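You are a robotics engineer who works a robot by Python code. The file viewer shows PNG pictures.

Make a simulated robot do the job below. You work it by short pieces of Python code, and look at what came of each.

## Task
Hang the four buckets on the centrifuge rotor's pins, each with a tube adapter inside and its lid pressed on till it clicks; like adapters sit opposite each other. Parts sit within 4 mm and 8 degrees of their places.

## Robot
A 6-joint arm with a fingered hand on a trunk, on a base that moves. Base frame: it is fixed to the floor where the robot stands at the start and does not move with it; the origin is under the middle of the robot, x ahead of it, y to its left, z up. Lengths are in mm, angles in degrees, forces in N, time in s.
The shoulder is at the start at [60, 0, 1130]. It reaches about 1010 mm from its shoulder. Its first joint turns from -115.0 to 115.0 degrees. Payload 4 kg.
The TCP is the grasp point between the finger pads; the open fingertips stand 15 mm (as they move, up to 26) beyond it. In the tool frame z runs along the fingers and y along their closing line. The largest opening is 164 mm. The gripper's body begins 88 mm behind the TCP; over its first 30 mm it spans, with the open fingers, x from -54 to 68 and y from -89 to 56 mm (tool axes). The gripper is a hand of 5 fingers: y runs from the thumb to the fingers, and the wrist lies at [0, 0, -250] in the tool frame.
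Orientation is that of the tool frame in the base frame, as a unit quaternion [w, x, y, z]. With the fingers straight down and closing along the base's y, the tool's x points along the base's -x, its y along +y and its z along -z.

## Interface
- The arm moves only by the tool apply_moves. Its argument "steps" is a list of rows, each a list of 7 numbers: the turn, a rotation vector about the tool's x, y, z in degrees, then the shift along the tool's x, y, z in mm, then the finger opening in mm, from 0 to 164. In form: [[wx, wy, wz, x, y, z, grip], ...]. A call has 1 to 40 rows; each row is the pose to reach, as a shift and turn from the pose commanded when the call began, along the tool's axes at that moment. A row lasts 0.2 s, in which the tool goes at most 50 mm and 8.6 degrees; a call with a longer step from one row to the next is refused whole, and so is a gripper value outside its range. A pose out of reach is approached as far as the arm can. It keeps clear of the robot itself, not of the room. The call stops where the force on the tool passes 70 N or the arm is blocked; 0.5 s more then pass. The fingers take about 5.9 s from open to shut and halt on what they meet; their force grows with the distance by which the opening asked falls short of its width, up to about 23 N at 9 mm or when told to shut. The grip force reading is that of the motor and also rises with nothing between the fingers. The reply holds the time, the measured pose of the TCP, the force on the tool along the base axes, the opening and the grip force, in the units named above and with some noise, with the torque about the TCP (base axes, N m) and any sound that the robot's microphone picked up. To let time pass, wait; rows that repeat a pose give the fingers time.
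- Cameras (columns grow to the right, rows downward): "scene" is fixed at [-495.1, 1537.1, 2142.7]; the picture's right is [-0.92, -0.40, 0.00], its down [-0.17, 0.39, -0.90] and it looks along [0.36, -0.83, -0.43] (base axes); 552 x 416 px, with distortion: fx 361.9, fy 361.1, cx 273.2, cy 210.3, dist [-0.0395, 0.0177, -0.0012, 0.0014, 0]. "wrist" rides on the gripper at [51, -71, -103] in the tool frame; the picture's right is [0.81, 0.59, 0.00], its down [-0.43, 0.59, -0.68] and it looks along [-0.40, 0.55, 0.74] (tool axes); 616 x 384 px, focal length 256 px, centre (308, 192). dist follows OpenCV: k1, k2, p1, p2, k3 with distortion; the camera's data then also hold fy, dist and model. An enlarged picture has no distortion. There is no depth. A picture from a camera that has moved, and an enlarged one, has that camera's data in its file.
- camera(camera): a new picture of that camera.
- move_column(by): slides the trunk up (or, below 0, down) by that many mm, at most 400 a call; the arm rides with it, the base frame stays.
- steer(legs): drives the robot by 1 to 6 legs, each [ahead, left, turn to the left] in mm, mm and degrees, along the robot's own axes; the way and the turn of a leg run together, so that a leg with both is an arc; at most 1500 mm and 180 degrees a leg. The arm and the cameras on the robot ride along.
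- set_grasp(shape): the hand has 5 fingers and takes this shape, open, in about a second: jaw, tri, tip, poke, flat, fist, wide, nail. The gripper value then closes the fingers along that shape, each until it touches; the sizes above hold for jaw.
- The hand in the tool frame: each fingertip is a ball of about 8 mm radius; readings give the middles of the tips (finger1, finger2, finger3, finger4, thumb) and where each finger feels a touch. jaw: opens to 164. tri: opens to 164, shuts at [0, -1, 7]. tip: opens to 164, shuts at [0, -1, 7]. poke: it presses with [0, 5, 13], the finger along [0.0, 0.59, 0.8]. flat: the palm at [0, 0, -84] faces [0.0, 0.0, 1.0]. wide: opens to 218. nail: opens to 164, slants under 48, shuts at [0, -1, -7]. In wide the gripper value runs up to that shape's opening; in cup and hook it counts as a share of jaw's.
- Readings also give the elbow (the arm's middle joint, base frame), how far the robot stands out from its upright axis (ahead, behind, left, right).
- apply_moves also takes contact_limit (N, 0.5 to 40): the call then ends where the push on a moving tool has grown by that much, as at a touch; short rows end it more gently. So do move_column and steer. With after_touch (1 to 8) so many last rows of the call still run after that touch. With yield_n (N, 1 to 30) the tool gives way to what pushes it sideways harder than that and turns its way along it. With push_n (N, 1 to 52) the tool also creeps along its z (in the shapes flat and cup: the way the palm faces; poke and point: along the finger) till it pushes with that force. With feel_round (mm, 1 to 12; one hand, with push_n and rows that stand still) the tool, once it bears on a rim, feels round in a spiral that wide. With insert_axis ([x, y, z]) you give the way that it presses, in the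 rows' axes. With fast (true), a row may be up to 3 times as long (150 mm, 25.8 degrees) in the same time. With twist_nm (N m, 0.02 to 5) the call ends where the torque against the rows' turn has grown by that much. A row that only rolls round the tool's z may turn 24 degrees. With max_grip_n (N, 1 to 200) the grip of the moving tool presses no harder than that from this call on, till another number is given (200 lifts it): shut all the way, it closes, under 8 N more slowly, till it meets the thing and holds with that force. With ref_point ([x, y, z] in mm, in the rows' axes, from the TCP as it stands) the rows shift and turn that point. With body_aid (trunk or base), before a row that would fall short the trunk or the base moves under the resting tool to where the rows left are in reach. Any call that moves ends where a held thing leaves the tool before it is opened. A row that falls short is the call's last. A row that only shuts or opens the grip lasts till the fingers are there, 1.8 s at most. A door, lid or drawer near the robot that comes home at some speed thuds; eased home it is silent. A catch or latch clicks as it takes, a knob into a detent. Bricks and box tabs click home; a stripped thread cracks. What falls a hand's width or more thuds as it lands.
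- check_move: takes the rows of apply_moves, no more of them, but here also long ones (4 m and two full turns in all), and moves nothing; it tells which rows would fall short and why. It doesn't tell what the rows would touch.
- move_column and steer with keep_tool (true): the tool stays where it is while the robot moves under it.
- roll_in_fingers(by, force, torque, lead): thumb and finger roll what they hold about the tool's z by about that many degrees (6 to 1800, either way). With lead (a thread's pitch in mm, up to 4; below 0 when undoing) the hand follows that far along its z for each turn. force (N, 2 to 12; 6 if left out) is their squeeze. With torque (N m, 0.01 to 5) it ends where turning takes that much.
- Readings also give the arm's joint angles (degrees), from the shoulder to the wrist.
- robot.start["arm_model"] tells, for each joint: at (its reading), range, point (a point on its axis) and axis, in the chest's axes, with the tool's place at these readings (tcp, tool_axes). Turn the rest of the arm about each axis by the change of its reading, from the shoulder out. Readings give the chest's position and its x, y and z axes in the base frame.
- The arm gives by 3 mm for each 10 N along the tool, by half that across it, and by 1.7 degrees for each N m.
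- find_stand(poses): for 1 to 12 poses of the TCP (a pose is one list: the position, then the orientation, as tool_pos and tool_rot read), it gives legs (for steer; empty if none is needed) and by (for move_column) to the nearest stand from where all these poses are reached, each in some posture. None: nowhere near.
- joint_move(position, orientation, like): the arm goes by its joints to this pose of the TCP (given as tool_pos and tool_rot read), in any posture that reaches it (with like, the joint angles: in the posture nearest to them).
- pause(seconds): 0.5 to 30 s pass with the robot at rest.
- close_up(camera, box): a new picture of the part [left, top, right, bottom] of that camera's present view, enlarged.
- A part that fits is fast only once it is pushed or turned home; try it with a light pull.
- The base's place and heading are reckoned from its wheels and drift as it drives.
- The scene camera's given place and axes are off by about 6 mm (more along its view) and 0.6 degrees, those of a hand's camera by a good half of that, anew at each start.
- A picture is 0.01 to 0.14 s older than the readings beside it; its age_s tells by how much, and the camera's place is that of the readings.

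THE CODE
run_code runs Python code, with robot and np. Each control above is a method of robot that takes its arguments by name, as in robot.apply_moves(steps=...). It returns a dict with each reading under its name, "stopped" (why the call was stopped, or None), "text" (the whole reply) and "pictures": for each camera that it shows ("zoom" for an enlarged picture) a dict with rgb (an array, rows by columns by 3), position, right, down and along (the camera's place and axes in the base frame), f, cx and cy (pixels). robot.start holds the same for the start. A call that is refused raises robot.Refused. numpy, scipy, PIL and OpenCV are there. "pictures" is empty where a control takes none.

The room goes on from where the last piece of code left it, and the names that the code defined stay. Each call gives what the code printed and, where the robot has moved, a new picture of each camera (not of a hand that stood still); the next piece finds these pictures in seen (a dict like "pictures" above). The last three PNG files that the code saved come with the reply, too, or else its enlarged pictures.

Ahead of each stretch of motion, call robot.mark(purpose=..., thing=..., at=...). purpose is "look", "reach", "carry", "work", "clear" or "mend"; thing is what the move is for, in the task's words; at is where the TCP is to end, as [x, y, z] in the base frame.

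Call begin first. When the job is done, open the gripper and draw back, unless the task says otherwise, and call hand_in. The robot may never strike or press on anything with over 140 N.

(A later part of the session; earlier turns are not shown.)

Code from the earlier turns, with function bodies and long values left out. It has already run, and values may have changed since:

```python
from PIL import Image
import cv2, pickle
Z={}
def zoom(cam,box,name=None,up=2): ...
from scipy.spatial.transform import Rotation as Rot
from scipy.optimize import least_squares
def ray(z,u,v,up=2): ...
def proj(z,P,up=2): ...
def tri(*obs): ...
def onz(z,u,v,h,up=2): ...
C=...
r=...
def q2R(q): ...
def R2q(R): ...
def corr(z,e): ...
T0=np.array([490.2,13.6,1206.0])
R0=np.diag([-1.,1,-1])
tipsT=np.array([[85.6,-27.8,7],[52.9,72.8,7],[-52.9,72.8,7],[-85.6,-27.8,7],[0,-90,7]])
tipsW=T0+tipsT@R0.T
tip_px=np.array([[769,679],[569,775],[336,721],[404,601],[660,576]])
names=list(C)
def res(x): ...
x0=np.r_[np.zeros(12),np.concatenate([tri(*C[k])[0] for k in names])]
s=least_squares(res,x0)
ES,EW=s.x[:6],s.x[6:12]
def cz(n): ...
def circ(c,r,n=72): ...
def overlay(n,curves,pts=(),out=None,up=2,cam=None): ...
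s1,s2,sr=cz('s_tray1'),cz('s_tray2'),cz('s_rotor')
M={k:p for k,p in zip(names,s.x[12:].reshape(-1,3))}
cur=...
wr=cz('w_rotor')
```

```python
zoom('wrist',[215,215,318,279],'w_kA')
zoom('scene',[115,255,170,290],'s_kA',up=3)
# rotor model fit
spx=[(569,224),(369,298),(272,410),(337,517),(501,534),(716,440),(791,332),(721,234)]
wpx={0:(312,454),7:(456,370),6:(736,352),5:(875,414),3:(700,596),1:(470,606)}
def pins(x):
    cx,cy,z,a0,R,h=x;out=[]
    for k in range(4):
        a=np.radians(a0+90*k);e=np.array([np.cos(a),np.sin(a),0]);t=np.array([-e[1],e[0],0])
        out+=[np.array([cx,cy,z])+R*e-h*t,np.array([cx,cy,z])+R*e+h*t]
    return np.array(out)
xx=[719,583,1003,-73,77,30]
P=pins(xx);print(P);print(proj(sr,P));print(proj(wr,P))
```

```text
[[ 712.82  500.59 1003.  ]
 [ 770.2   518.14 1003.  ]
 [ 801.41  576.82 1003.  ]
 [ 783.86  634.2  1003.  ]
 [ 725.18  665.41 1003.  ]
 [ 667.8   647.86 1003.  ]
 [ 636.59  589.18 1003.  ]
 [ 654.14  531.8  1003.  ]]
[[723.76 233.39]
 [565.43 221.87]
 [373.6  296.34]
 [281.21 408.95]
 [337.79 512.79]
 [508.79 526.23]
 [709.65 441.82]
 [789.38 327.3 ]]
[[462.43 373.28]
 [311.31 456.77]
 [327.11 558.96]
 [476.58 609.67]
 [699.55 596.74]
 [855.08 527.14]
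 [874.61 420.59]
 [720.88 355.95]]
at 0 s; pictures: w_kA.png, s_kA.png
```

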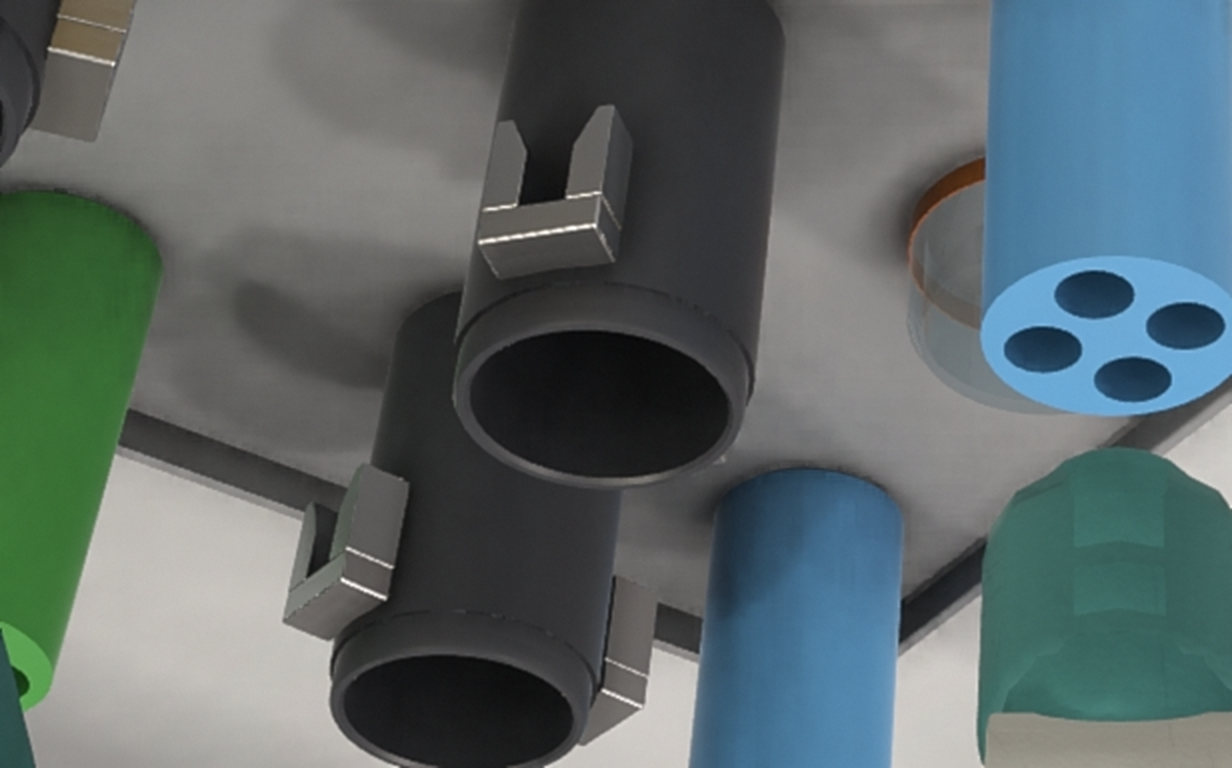

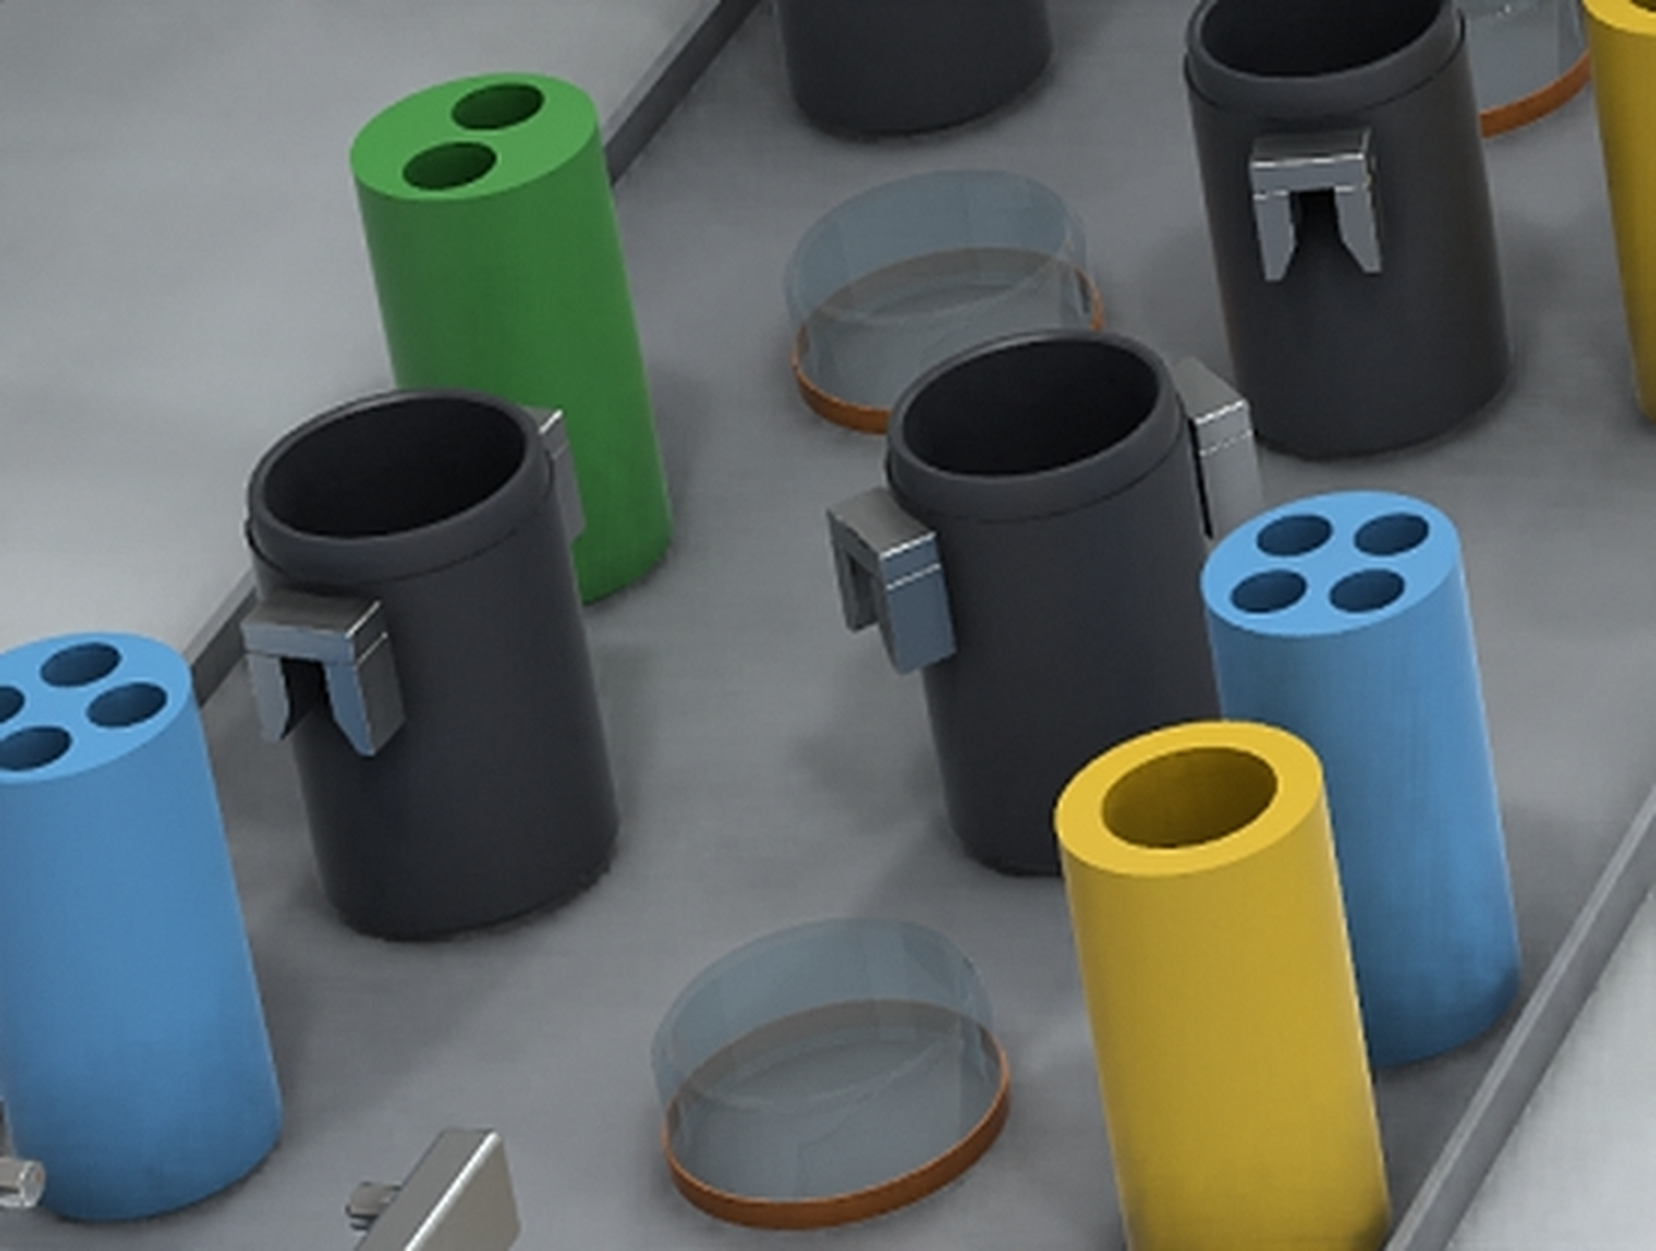

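```python
def hk(c,ang,r,t,dz):
    a=np.radians(ang);e=np.array([np.cos(a),np.sin(a),0]);tt=np.array([-e[1],e[0],0])
    return np.array(c)+r*e+t*tt+[0,0,dz]
obs={'kA':[('w_kA',2,479,242),('w_kA',2,598,226),('s_kA',3,826,510),('s_kA',3,882,555),('s_kA',3,1192,358),('s_kA',3,1248,398)],
'kB':[('w_kA',2,284,620),('w_kA',2,342,580),('w_kA',2,644,706),('s_kA',3,243,624),('s_kA',3,349,630),('s_kA',3,562,411)],
'kC':[('s_kA',3,1252,163),('s_kA',3,1364,149),('w_kA',2,115,64),('w_kA',2,96,141)],
'kD':[('s_tray2',2,417,191),('s_tray2',2,444,168),('s_tray2',2,260,179)]}
for k in obs:
    print(k,[ (onz(cz(n),u,v,977,up)-M[k])[:2] for n,up,u,v in obs[k]])
ks=list(obs)
def res(x):
    r=[]
    for k,ang in zip(ks,x[3:]):
        cand=np.array([hk(M[k],ang,sr_*x[0],st*x[1],x[2]) for sr_ in(1,-1) for st in (1,-1)])
        for n,up,u,v in obs[k]:
            d=proj(cz(n),cand,up)-[u,v];r+=list(d[np.argmin(np.linalg.norm(d,axis=1))]/up)
    return r
sh=least_squares(res,[37,10,-14,60,100,130,160]);print(sh.x,np.abs(sh.fun).max())
ANG=dict(zip(ks,sh.x[3:]))
# hook face detail on kA
def onplane(z,u,v,p0,n,up=2):
    o,d=ray(z,u,v,up);return o+d*((np.array(p0)-o)@n)/(d@n)
a=np.radians(ANG['kA']+180);e=np.array([np.cos(a),np.sin(a),0]);tt=np.array([-e[1],e[0],0])
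for px in [(519,205),(565,199),(527,155),(572,149),(513,121),(598,107),(498,123),(612,104)]:
    p=onplane(cz('w_kA'),*px,M['kA']+e*sh.x[0],e)-M['kA'];print(px,round(p@tt,1),round(p[2],1))
# rotor
ro=[('s_rotor',1,569,224),('s_rotor',2,369,298),('s_rotor',4,337,517),('s_rotor',7,791,332),('s_rotor',5,501,534),('s_rotor',0,721,234),
('w_rotor',1,312,454),('w_rotor',6,875,414),('w_rotor',4,700,596),('w_rotor',3,470,606),('w_rotor',0,456,372)]
def res(x):
    P=pins(x);return np.concatenate([proj(cz(n),P[i])-[u,v] for n,i,u,v in ro])
s_=least_squares(res,xx);RX=s_.x;print(RX,s_.fun)
for a_,b_ in [((553,186),(258,497)),((531,182),(238,500)),((835,278),(738,352)),((826,293),(712,352)),((276,517),(945,452))]:
    print(tri((sr,*a_),(wr,*b_)))
```

```text
kA [array([ -0.36, -34.19]), array([-20.25, -25.26]), array([28.14, 26.78]), array([ 8.72, 34.09]), array([ -1.42, -40.56]), array([-20.  , -33.98])]
kB [array([ 23.  , -30.16]), array([  2.73, -33.76]), array([-13.23,  37.94]), array([ 6.19, 35.33]), array([-12.98,  29.1 ]), array([  1.05, -41.46])]
kC [array([-7.07, 32.72]), array([-24.01,  19.93]), array([-24.59,  28.61]), array([-6.87, 40.11])]
kD [array([-30.66,  -2.79]), array([-28.44, -22.53]), array([37.26, 15.89])]
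[ 36.82  10.63 -10.69  66.63 102.06 122.47 191.85] 2.5115752653219943
(519, 205) 4.3 -17.1
(565, 199) -4.2 -16.9
(527, 155) 4.4 -28.2
(572, 149) -4.0 -28.1
(513, 121) 8.3 -36.7
(598, 107) -7.6 -37.0
(498, 123) 11.2 -36.8
(612, 104) -10.2 -37.2
[ 719.44  583.5  1002.05  -73.26   78.08   29.07] [-0.05 -1.4  -0.34  1.85 -0.7   0.65 -1.55  0.59  0.64 -2.76  0.92  0.22
 -1.62 -2.41 -0.72  2.41  1.96 -1.41 -0.15  1.65  1.26 -1.15]
(array([ 782.5 ,  510.91, 1011.86]), [1.8, 1.8])
(array([ 790.66,  512.42, 1011.1 ]), [0.6, 0.6])
(array([ 644.78,  514.95, 1013.53]), [2.0, 2.0])
(array([ 650.42,  516.94, 1008.68]), [0.5, 0.5])
(array([ 679.35,  692.24, 1001.93]), [43.8, 43.8])
at 0 s; pictures: none, as the robot has not moved
```

```python
zoom('scene',[0,20,260,300],'s_left')
wf=cz('w_full')
e1=onz(wf,118,0,900);e2=onz(wf,846,447,900);print(e1,e2,np.degrees(np.arctan2(*(e2-e1)[[1,0]])))
sb=cz('s_robot')
e3=onz(sb,386,258,900);e4=onz(sb,108,830,900);print(e3,e4,np.degrees(np.arctan2(*(e4-e3)[[1,0]])), onz(sb,140,245,900))
print('tray',onz(s2,975,278,912),onz(s1,808,690,912))
def Ryaw(psi): return Rot.from_euler('z',psi,degrees=True).as_matrix()@R0
poses=[list(map(float,[*M[k][:2],z]))+R2q(Ryaw(0)) for k,z in[('kD',1000),('kD',1150),('L3',920),('L4',920),('Y1',1000),('Y1',1130),('B2',1000),('L2',920)]]
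poses+=[[794,606,1030]+R2q(Ryaw(0)),[697,658,1030]+R2q(Ryaw(0)),[697,658,1160]+R2q(Ryaw(0)),[794,606,1160]+R2q(Ryaw(0))]
print(robot.find_stand(poses=poses)['text'])
```

```text
[ 721.18 -213.37  900.  ] [493.78 499.1  900.  ] 107.70179690600686
[ 854.9  -517.68  900.  ] [347.38 969.27 900.  ] 108.84543660963939 [1494.1  -321.98  900.  ]
tray [761.53 -54.51 912.  ] [622.42 381.   912.  ]
legs: [[300.0, 225.0, 0.0]]
by: 100.0
at 0 s; pictures: scene, wrist, s_left.png
```

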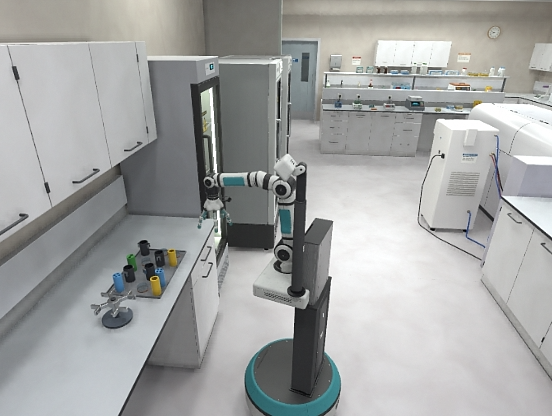

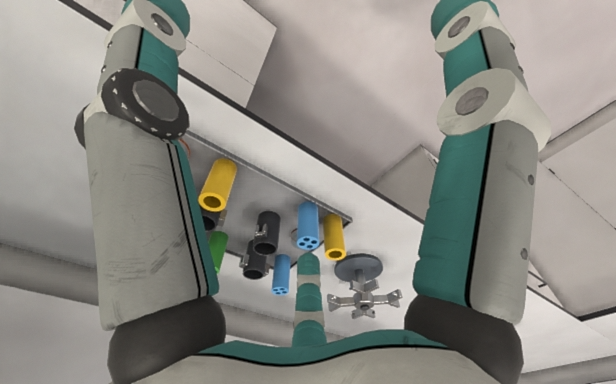

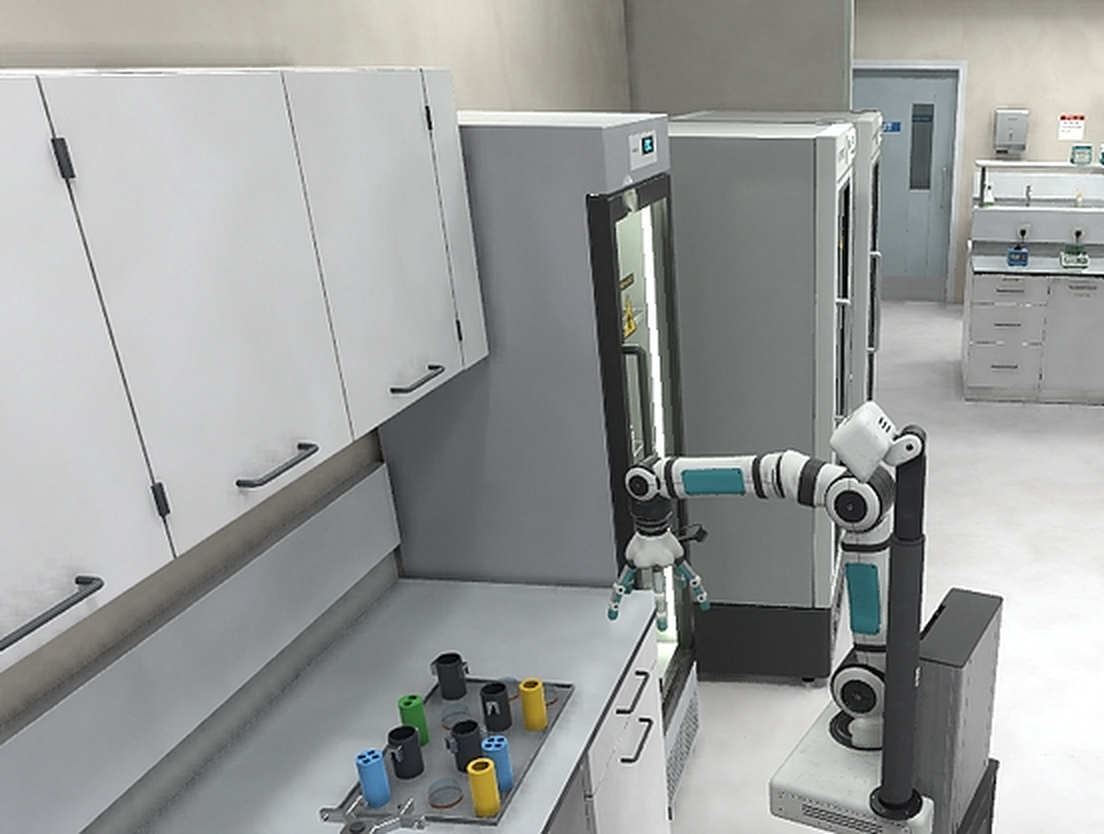

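```python
a=np.radians(17.7);N=np.array([np.cos(a),np.sin(a),0]);TT=np.array([-N[1],N[0],0])
print('edge n',e1@N,e2@N,e3@N,e4@N,'wall',onz(sb,140,245,900)@N)
p=onplane(cz('s_left'),487,355,onz(sb,140,245,900),TT);print('cabinet corner',p,p@N)
am=robot.start['arm_model'];pt=np.array(am['point'])
L1=np.linalg.norm(pt[3]-pt[1]);L2=np.linalg.norm(pt[5]-pt[3]);print(L1,L2)
def ik(base,hd,zs,P):
    sh_=np.array([base[0]+60*np.cos(np.radians(hd)),base[1]+60*np.sin(np.radians(hd)),zs]);w=np.array(P)+[0,0,250]-sh_
    d=np.linalg.norm(w);el=np.degrees(np.arcsin(w[2]/d))
    if d>L1+L2: return None
    aw=np.degrees(np.arccos((L2**2+d*d-L1**2)/(2*L2*d)));as_=np.degrees(np.arccos((L1**2+d*d-L2**2)/(2*L1*d)))
    j2=90-(el+as_)-3.9-2.35; pitch=aw-el+5.5
    return np.round([d,-(np.degrees(np.arctan2(w[1],w[0]))-hd),j2,90+pitch-j2,90-pitch],0)
base=N*250+TT*40;print(base)
for nm,P in [(k,M[k]) for k in M if k not in('cap','corner','G')]+[('S0',[742,509]),('S1',[794,606]),('S2',[697,658]),('S3',[645,561])]:
    print(nm,ik(base,17.7,1330,[P[0],P[1],925 if nm[0]=='L' else 1000]),ik(base,17.7,1330,[P[0],P[1],1170]))
```

```text
edge n 622.1720608334897 622.1486058055109 657.0388039727496 625.6305652857855 wall 1325.4787271222717
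cabinet corner [1192.88 -418.12 1506.01] 1009.2876532662068
354.9262035973112 406.07567028818653
[226.   114.11   0.  ]
Y1 [448. -12.  35. 120.  25.] [450. -12.  13. 120.  47.]
B1 [441.  -3.  34. 121.  25.] [443.  -3.  12. 121.  47.]
B2 [653.  -8.  57.  74.  49.] [654.  -8.  43.  73.  64.]
kA [519.   4.  41. 106.  33.] [521.   4.  23. 106.  52.]
kB [627.   0.  54.  81.  45.] [628.   0.  38.  81.  61.]
Y2 [477.  22.  37. 114.  28.] [479.  22.  17. 114.  49.]
kC [543.  18.  44. 101.  35.] [545.  18.  26. 101.  53.]
kD [708.  23.  67.  55.  58.] [709.  23.  54.  54.  72.]
L1 [547.  -8.  52. 100.  28.] [532.  -8.  24. 103.  52.]
L2 [644.  16.  63.  76.  41.] [632.  16.  39.  80.  61.]
L3 [632.  28.  61.  80.  39.] [619.  28.  37.  83.  60.]
L4 [553.  32.  53.  99.  28.] [538.  32.  25. 102.  53.]
S0 [599. -22.  50.  88.  42.] [600. -22.  34.  88.  58.]
S1 [701. -25.  66.  58.  57.] [702. -25.  52.  57.  71.]
S2 [674. -34.  61.  67.  52.] [675. -34.  47.  67.  67.]
S3 [567. -32.  46.  96.  38.] [568. -32.  29.  95.  55.]
at 0 s; pictures: none, as the robot has not moved
```

```python
robot.mark(purpose='reach',thing='yellow tube adapter',at=[665,353,1005])
r=robot.move_column(by=200,keep_tool=True);print(r['text'])
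r=robot.steer(legs=[[241,78,17.7]]);print(r['text'])
last=r
```

```text
clock: 3.4
tool_pos: [490.4, 14.4, 1206.1]
tool_rot: [-0.001, 0.0, 1.0, -0.001]
wrist_force: [-0.5, -0.3, 0.3]
moment: [0.04, -0.02, 0.0]
opening: 164.0
grip_force: 0.0
shape: jaw
fingertips: [[84.6, -28.0, 7.2], [53.1, 73.4, 6.1], [-52.8, 72.6, 7.0], [-84.9, -28.4, 7.8], [0.0, -90.3, 5.9]]
joint angles: [-1.7, 7.8, 0.0, 120.0, -0.1, 52.3, -88.3]
elbow: [145.4, -0.1, 1673.4]
trunk travel left (down, up): [-858.0, 132.0]
robot x, y, heading: [0.9, 0.7, 0.1]
stands out: [587.0, 308.0, 308.0, 308.0]
chest position: [1.0, 2.0, 1328.6]
chest axes: [[1.0, 0.0, -0.001], [0.0, 1.0, -0.0009], [0.001, 0.0009, 1.0]]
clock: 5.9
tool_pos: [691.1, 272.4, 1206.7]
tool_rot: [-0.001, -0.151, 0.989, -0.002]
wrist_force: [0.2, -0.1, 0.4]
moment: [-0.02, 0.02, 0.04]
opening: 164.0
grip_force: 0.0
shape: jaw
fingertips: [[84.6, -28.0, 7.2], [53.1, 73.4, 6.1], [-52.8, 72.6, 7.0], [-84.9, -28.4, 7.8], [0.0, -90.3, 5.9]]
joint angles: [-1.7, 7.8, 0.0, 119.9, -0.1, 52.4, -88.2]
elbow: [363.1, 160.2, 1674.4]
trunk travel left (down, up): [-857.0, 133.0]
robot x, y, heading: [222.4, 115.6, 17.4]
stands out: [588.0, 332.0, 308.0, 308.0]
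chest position: [228.0, 113.5, 1328.9]
chest axes: [[0.9541, 0.2994, -0.0013], [-0.2994, 0.9541, -0.001], [0.001, 0.0014, 1.0]]
at 6 s; pictures: scene, wrist
```

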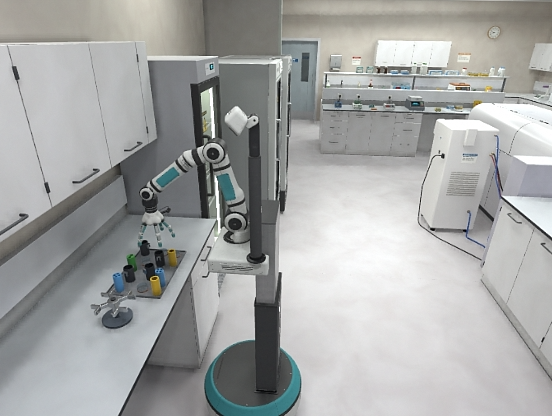

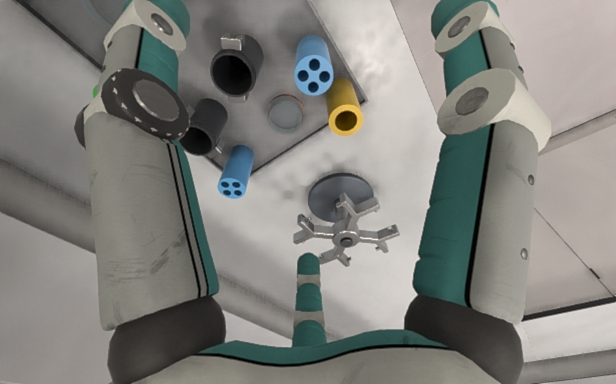

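```python
zoom('wrist',[200,25,375,140],'w1_a')
zoom('wrist',[285,175,410,275],'w1_rotor')
zoom('wrist',[175,95,315,205],'w1_b')
zoom('scene',[112,195,192,255],'s1_hand')
def model_curves(M,zf=904):
    cur=[]
    for k,p in M.items():
        if k[0] in 'YBG': cur+=[circ(p,22.3),circ([p[0],p[1],zf],22.3)]
        if k[0]=='k': cur+=[circ(p,23),circ([p[0],p[1],zf],26.3)]
        if k[0]=='L': cur+=[circ([p[0],p[1],zf],29),circ([p[0],p[1],zf+24],28.5)]
    return cur
cur=model_curves(M)
overlay('w1_a',cur);overlay('w1_rotor',cur,list(pins(RX))+[M['cap']])
Tn=np.array(r['tool_pos']);Rn=q2R(r['tool_rot'])
overlay('s1_hand',[],Tn+tipsT@Rn.T)
z=Z['w1_a'];print(Rn.T@(z['position']-Tn))
```

```text
[  52.15  -72.16 -101.7 ]
at 6 s; pictures: o_w1_a.png, o_w1_rotor.png, o_s1_hand.png
```

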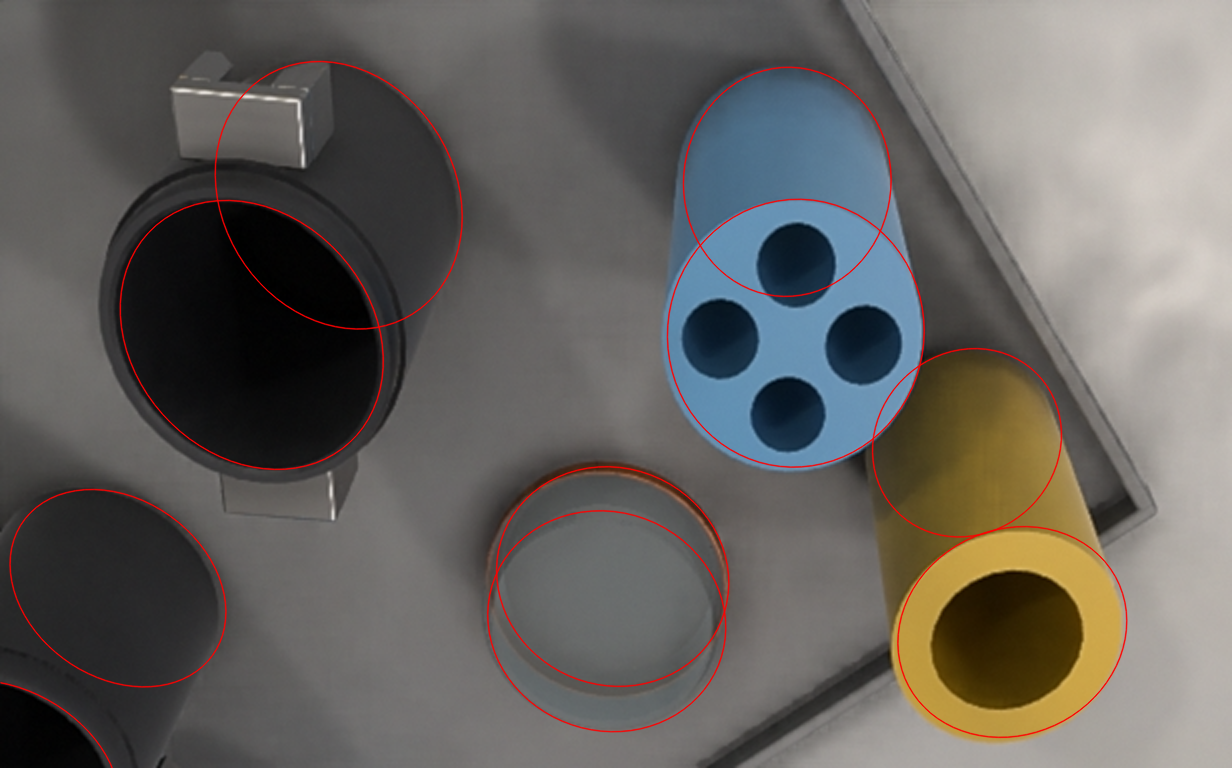

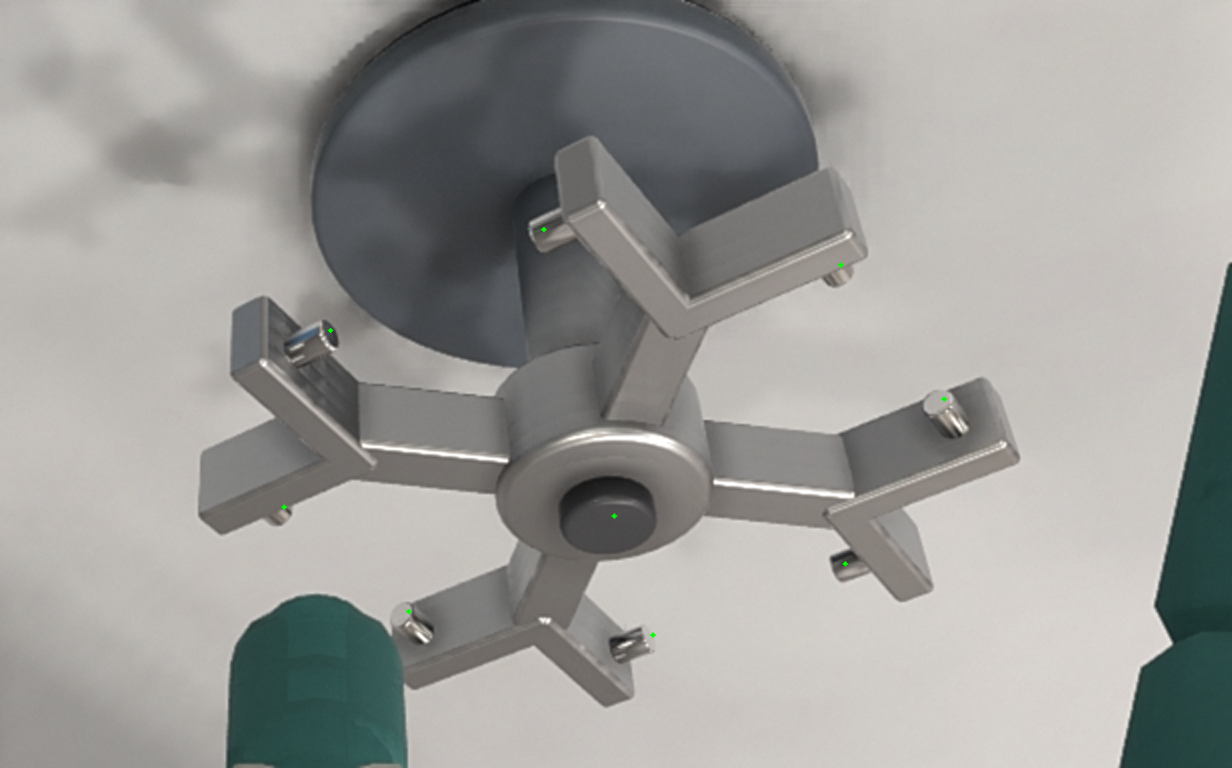

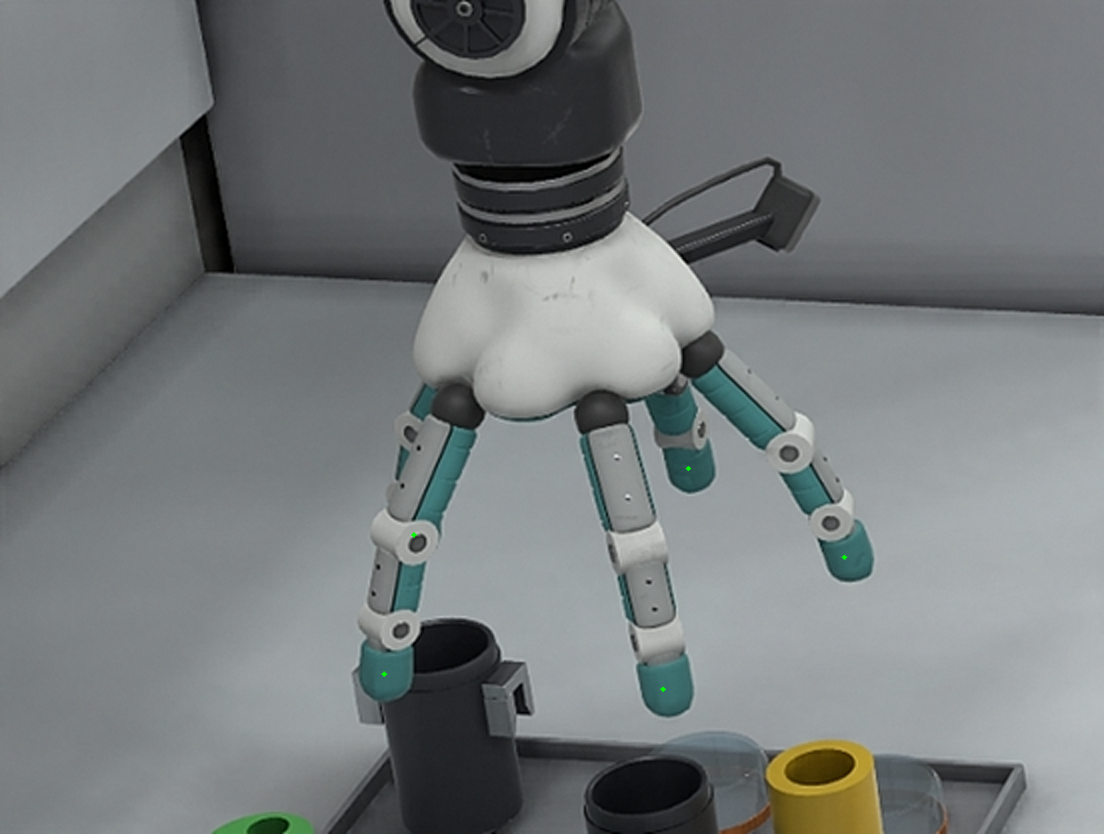

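```python
w0=robot.start['pictures']['wrist']
def axes(z):
    A=np.stack([z['right'],z['down'],z['along']],1);U,_,Vt=np.linalg.svd(A);return U@Vt
MR=R0.T@axes(w0); MP=np.array([51.4,-70.8,-102.8])
def pose_of(z):
    R=axes(z)@MR.T; return np.array(z['position'])-R@MP,R
def pose():
    return pose_of(robot.camera(camera='wrist')['pictures']['wrist'])
def yaw_of(R):
    Q=R@R0.T;return np.degrees(np.arctan2(Q[1,0]-Q[0,1],Q[0,0]+Q[1,1]))
def show(r,full=False):
    T,R=pose()
    if full: print(r['text'])
    else:
        print('\n'.join(l for l in r['text'].split('\n') if not l.startswith(('elbow','trunk','robot x','stands','chest','shape','tool_rot'))))
    print('=> T',T,'yaw %.2f'%yaw_of(R),'tilt',np.degrees(R[:2,2]),'stopped',r['stopped'])
def rounded(pts,rad):
    pts=[np.array(p,float) for p in pts];out=[pts[0]]
    for i in range(1,len(pts)-1):
        a,b,c=pts[i-1],pts[i],pts[i+1];la,lc=np.linalg.norm(a-b),np.linalg.norm(c-b)
        rr=rad[i-1] if hasattr(rad,'__len__') else rad
        ra=min(rr,la*(1 if i==1 else .5));rc=min(rr,lc*(1 if i==len(pts)-2 else .5))
        p,q=b+(a-b)/la*ra,b+(c-b)/lc*rc
        out+=[(1-t)**2*p+2*t*(1-t)*b+t*t*q for t in np.linspace(0,1,25)]
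    out.append(pts[-1]);return np.array(out)
def plan(wps,Rend,grip,rad=30,vmax=42,acc=9,v0=4,v1=3,nmin=1,turn=(0,1),start=None):
    T,R=start or pose()
    if np.isscalar(Rend): Rend=Ryaw(Rend)
    if Rend is None: Rend=R
    P=rounded([T]+list(wps),rad);S=np.r_[0,np.cumsum(np.linalg.norm(np.diff(P,axis=0),axis=1))];L=S[-1]
    rv=Rot.from_matrix(R.T@Rend).as_rotvec(degrees=True);A=np.linalg.norm(rv)
    s=np.linspace(0,L,600)
    def fr(s):
        u=np.clip((s/L-turn[0])/(turn[1]-turn[0]),0,1);return u*u*(3-2*u)
    v=np.minimum(vmax,7.5/np.maximum(np.gradient(fr(s),s)*A,1e-6));ds=s[1]
    v[0]=min(v[0],v0);v[-1]=min(v[-1],v1)
    for i in range(1,600): v[i]=min(v[i],np.sqrt(v[i-1]**2+2*acc*ds))
    for i in range(598,-1,-1): v[i]=min(v[i],np.sqrt(v[i+1]**2+2*acc*ds))
    t=np.r_[0,np.cumsum(2*ds/(v[1:]+v[:-1]))];n=max(nmin,int(np.ceil(t[-1])))
    sk=np.interp(np.linspace(0,t[-1],n+1)[1:],t,s)
    W=np.stack([np.interp(sk,S,P[:,j]) for j in range(3)],1)
    rows=[[*map(float,rv*fr(si)),*map(float,R.T@(w-T)),float(grip(si/L,w) if callable(grip) else grip)] for si,w in zip(sk,W)]
    return rows,W
rows,W=plan([[666,354.3,1085],[666,354.3,1040]],-10,60,rad=45,nmin=19,turn=(0,.8))
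print(len(rows),robot.check_move(steps=rows)['text'])
r=robot.apply_moves(steps=rows);show(r)
zoom('scene',[105,235,185,295],'s2_hand')
zoom('wrist',[0,0,616,384],'w2_full')
overlay('w2_full',model_curves(M))
```

```text
19 every row is in reach
fingertips at the last pose, as now bent (base frame): [[576.0, 341.0, 1034.0], [625.0, 435.0, 1034.0], [729.0, 417.0, 1034.0], [743.0, 312.0, 1034.0], [649.0, 265.0, 1034.0]]
clock: 10.7
tool_pos: [663.3, 353.9, 1042.0]
wrist_force: [0.5, 0.1, -0.4]
moment: [-0.01, 0.02, -0.05]
opening: 59.7
grip_force: 0.0
fingertips: [[36.9, -12.4, 6.0], [21.8, 31.0, 6.9], [-21.9, 30.9, 7.1], [-36.1, -10.7, 6.9], [-0.7, -38.4, 7.4]]
joint angles: [-12.9, 28.4, 0.0, 121.1, 0.0, 30.7, -49.7]
joints allow a turn about the tool's z of: [220.0, -120.0]
=> T [ 663.6   352.12 1042.35] yaw -9.99 tilt [-0.16 -0.16] stopped None
at 11 s; pictures: scene, wrist, s2_hand.png, w2_full.png, o_w2_full.png
```

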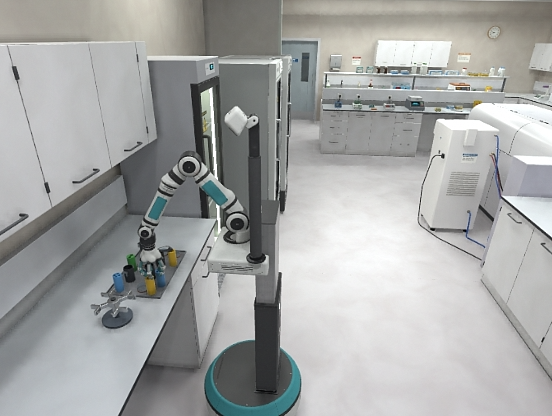

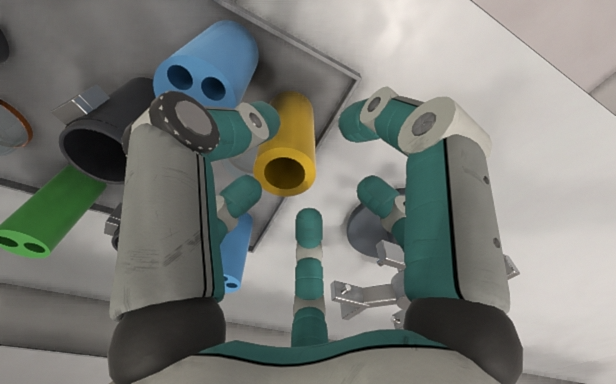

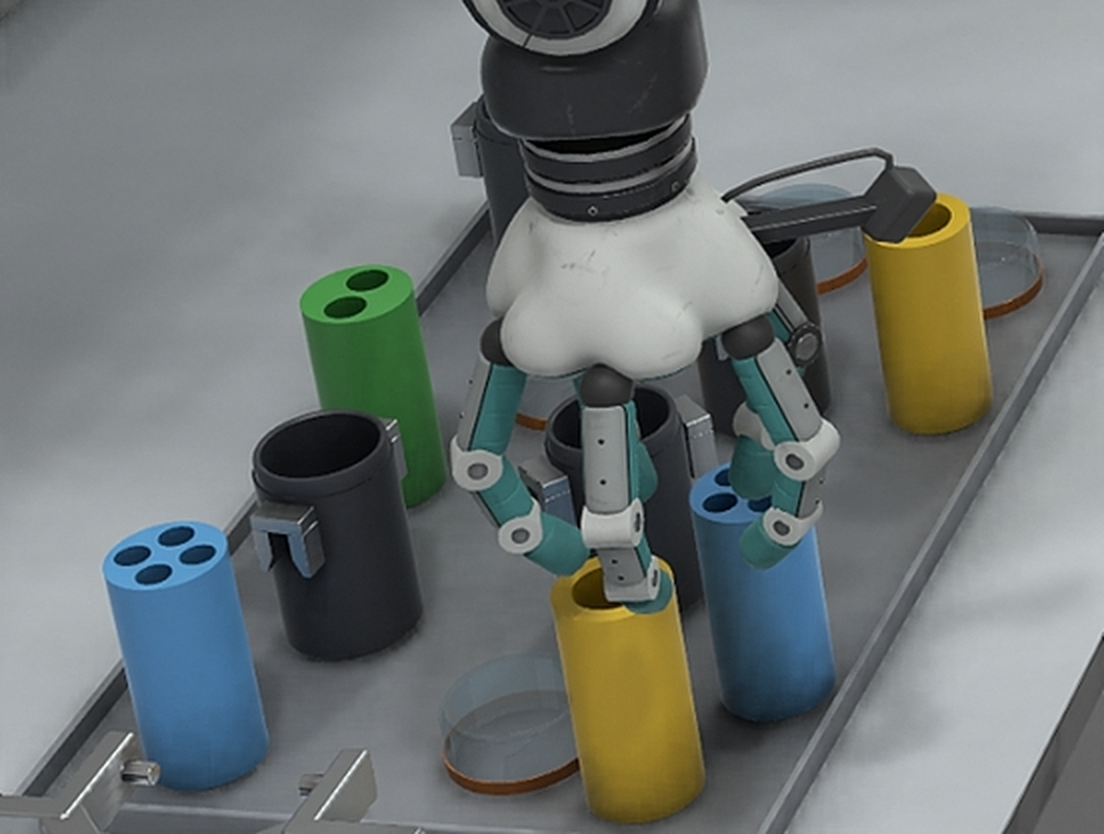

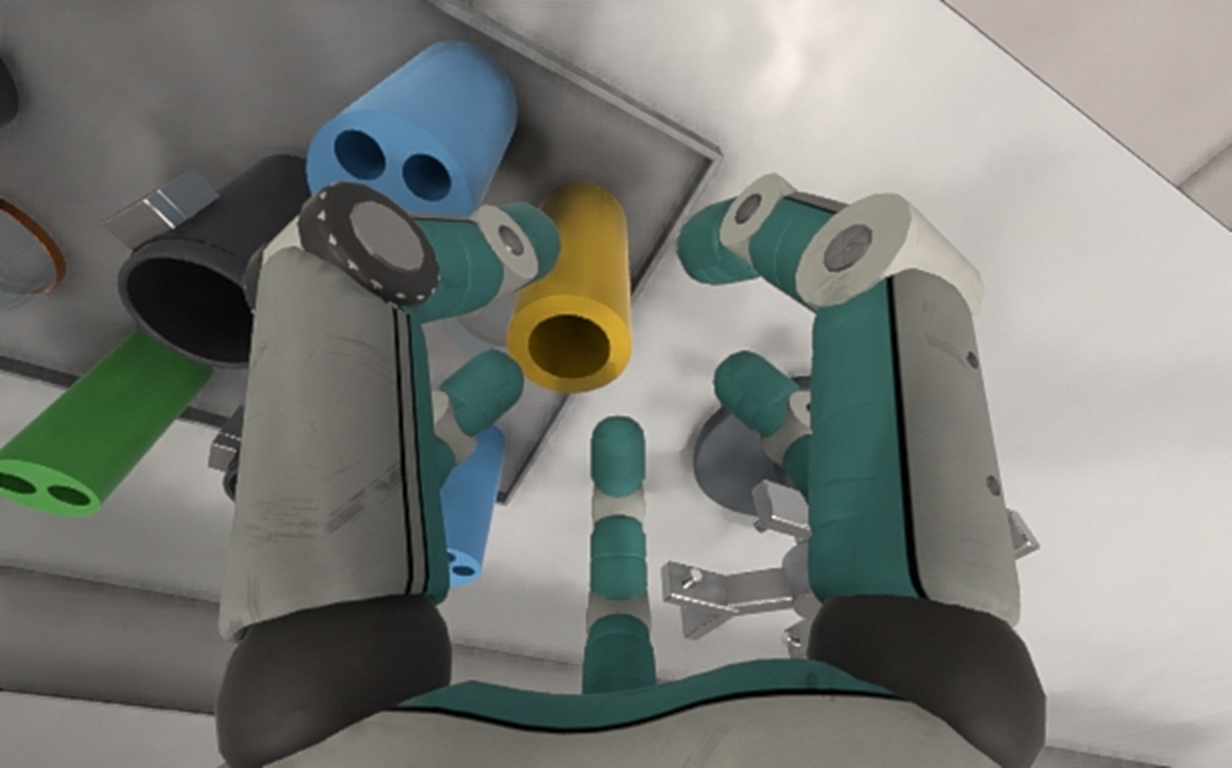

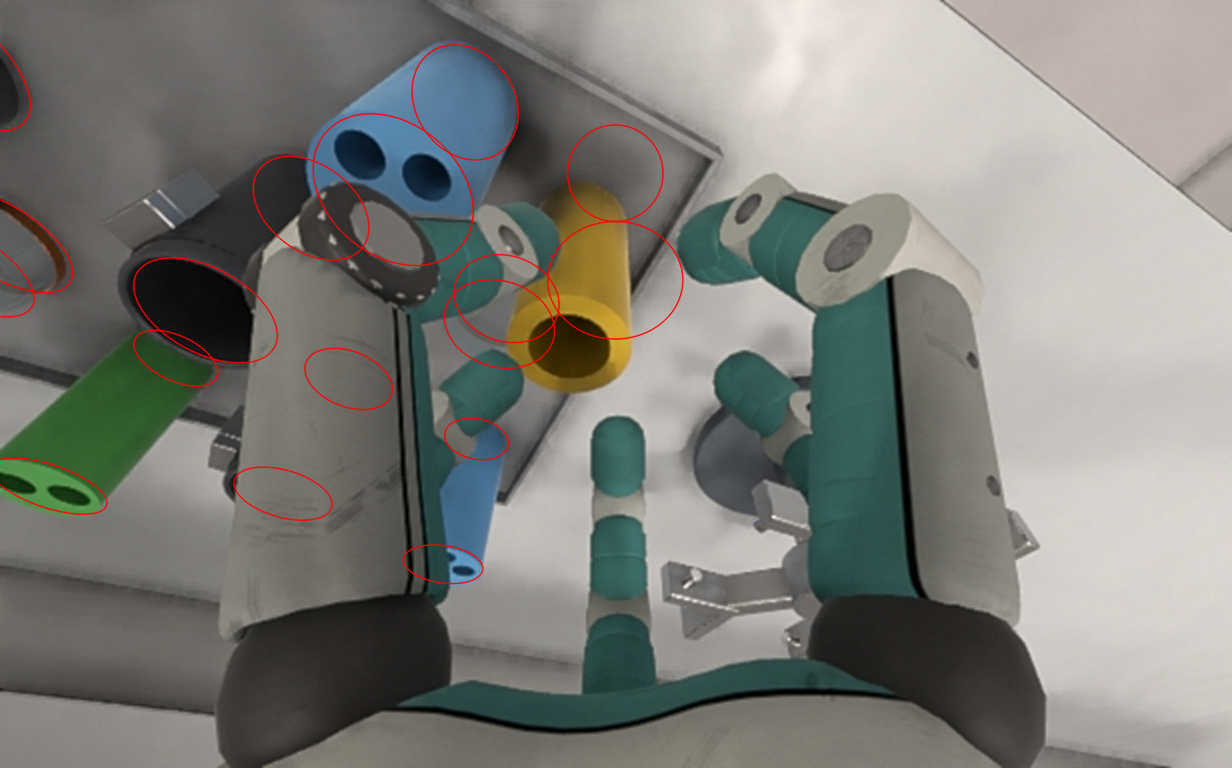

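```python
from scipy.ndimage import map_coordinates, gaussian_filter
print(np.array(W)[-6:])
zoom('wrist',[215,70,375,210],'w2_Y')
zoom('scene',[105,250,180,306],'s2_tray1')
print(onz(cz('w2_full'),569,345,999.6), onz(cz('s2_hand'),612,586,999.6))
M['Y1_0']=M['Y1'].copy()
Y1_0=M.pop('Y1_0')
M['Y1']=onz(cz('w2_full'),569,345,999.6)
overlay('w2_Y',model_curves(M));overlay('s2_tray1',model_curves(M))
```

```text
[[ 666.99  351.01 1071.41]
 [ 666.44  352.82 1061.31]
 [ 666.17  353.74 1053.07]
 [ 666.04  354.15 1046.75]
 [ 666.01  354.27 1042.39]
 [ 666.    354.3  1040.  ]]
[694.83 358.19 999.6 ] [695.38 358.31 999.6 ]
at 11 s; pictures: s2_tray1.png, o_w2_Y.png, o_s2_tray1.png
```

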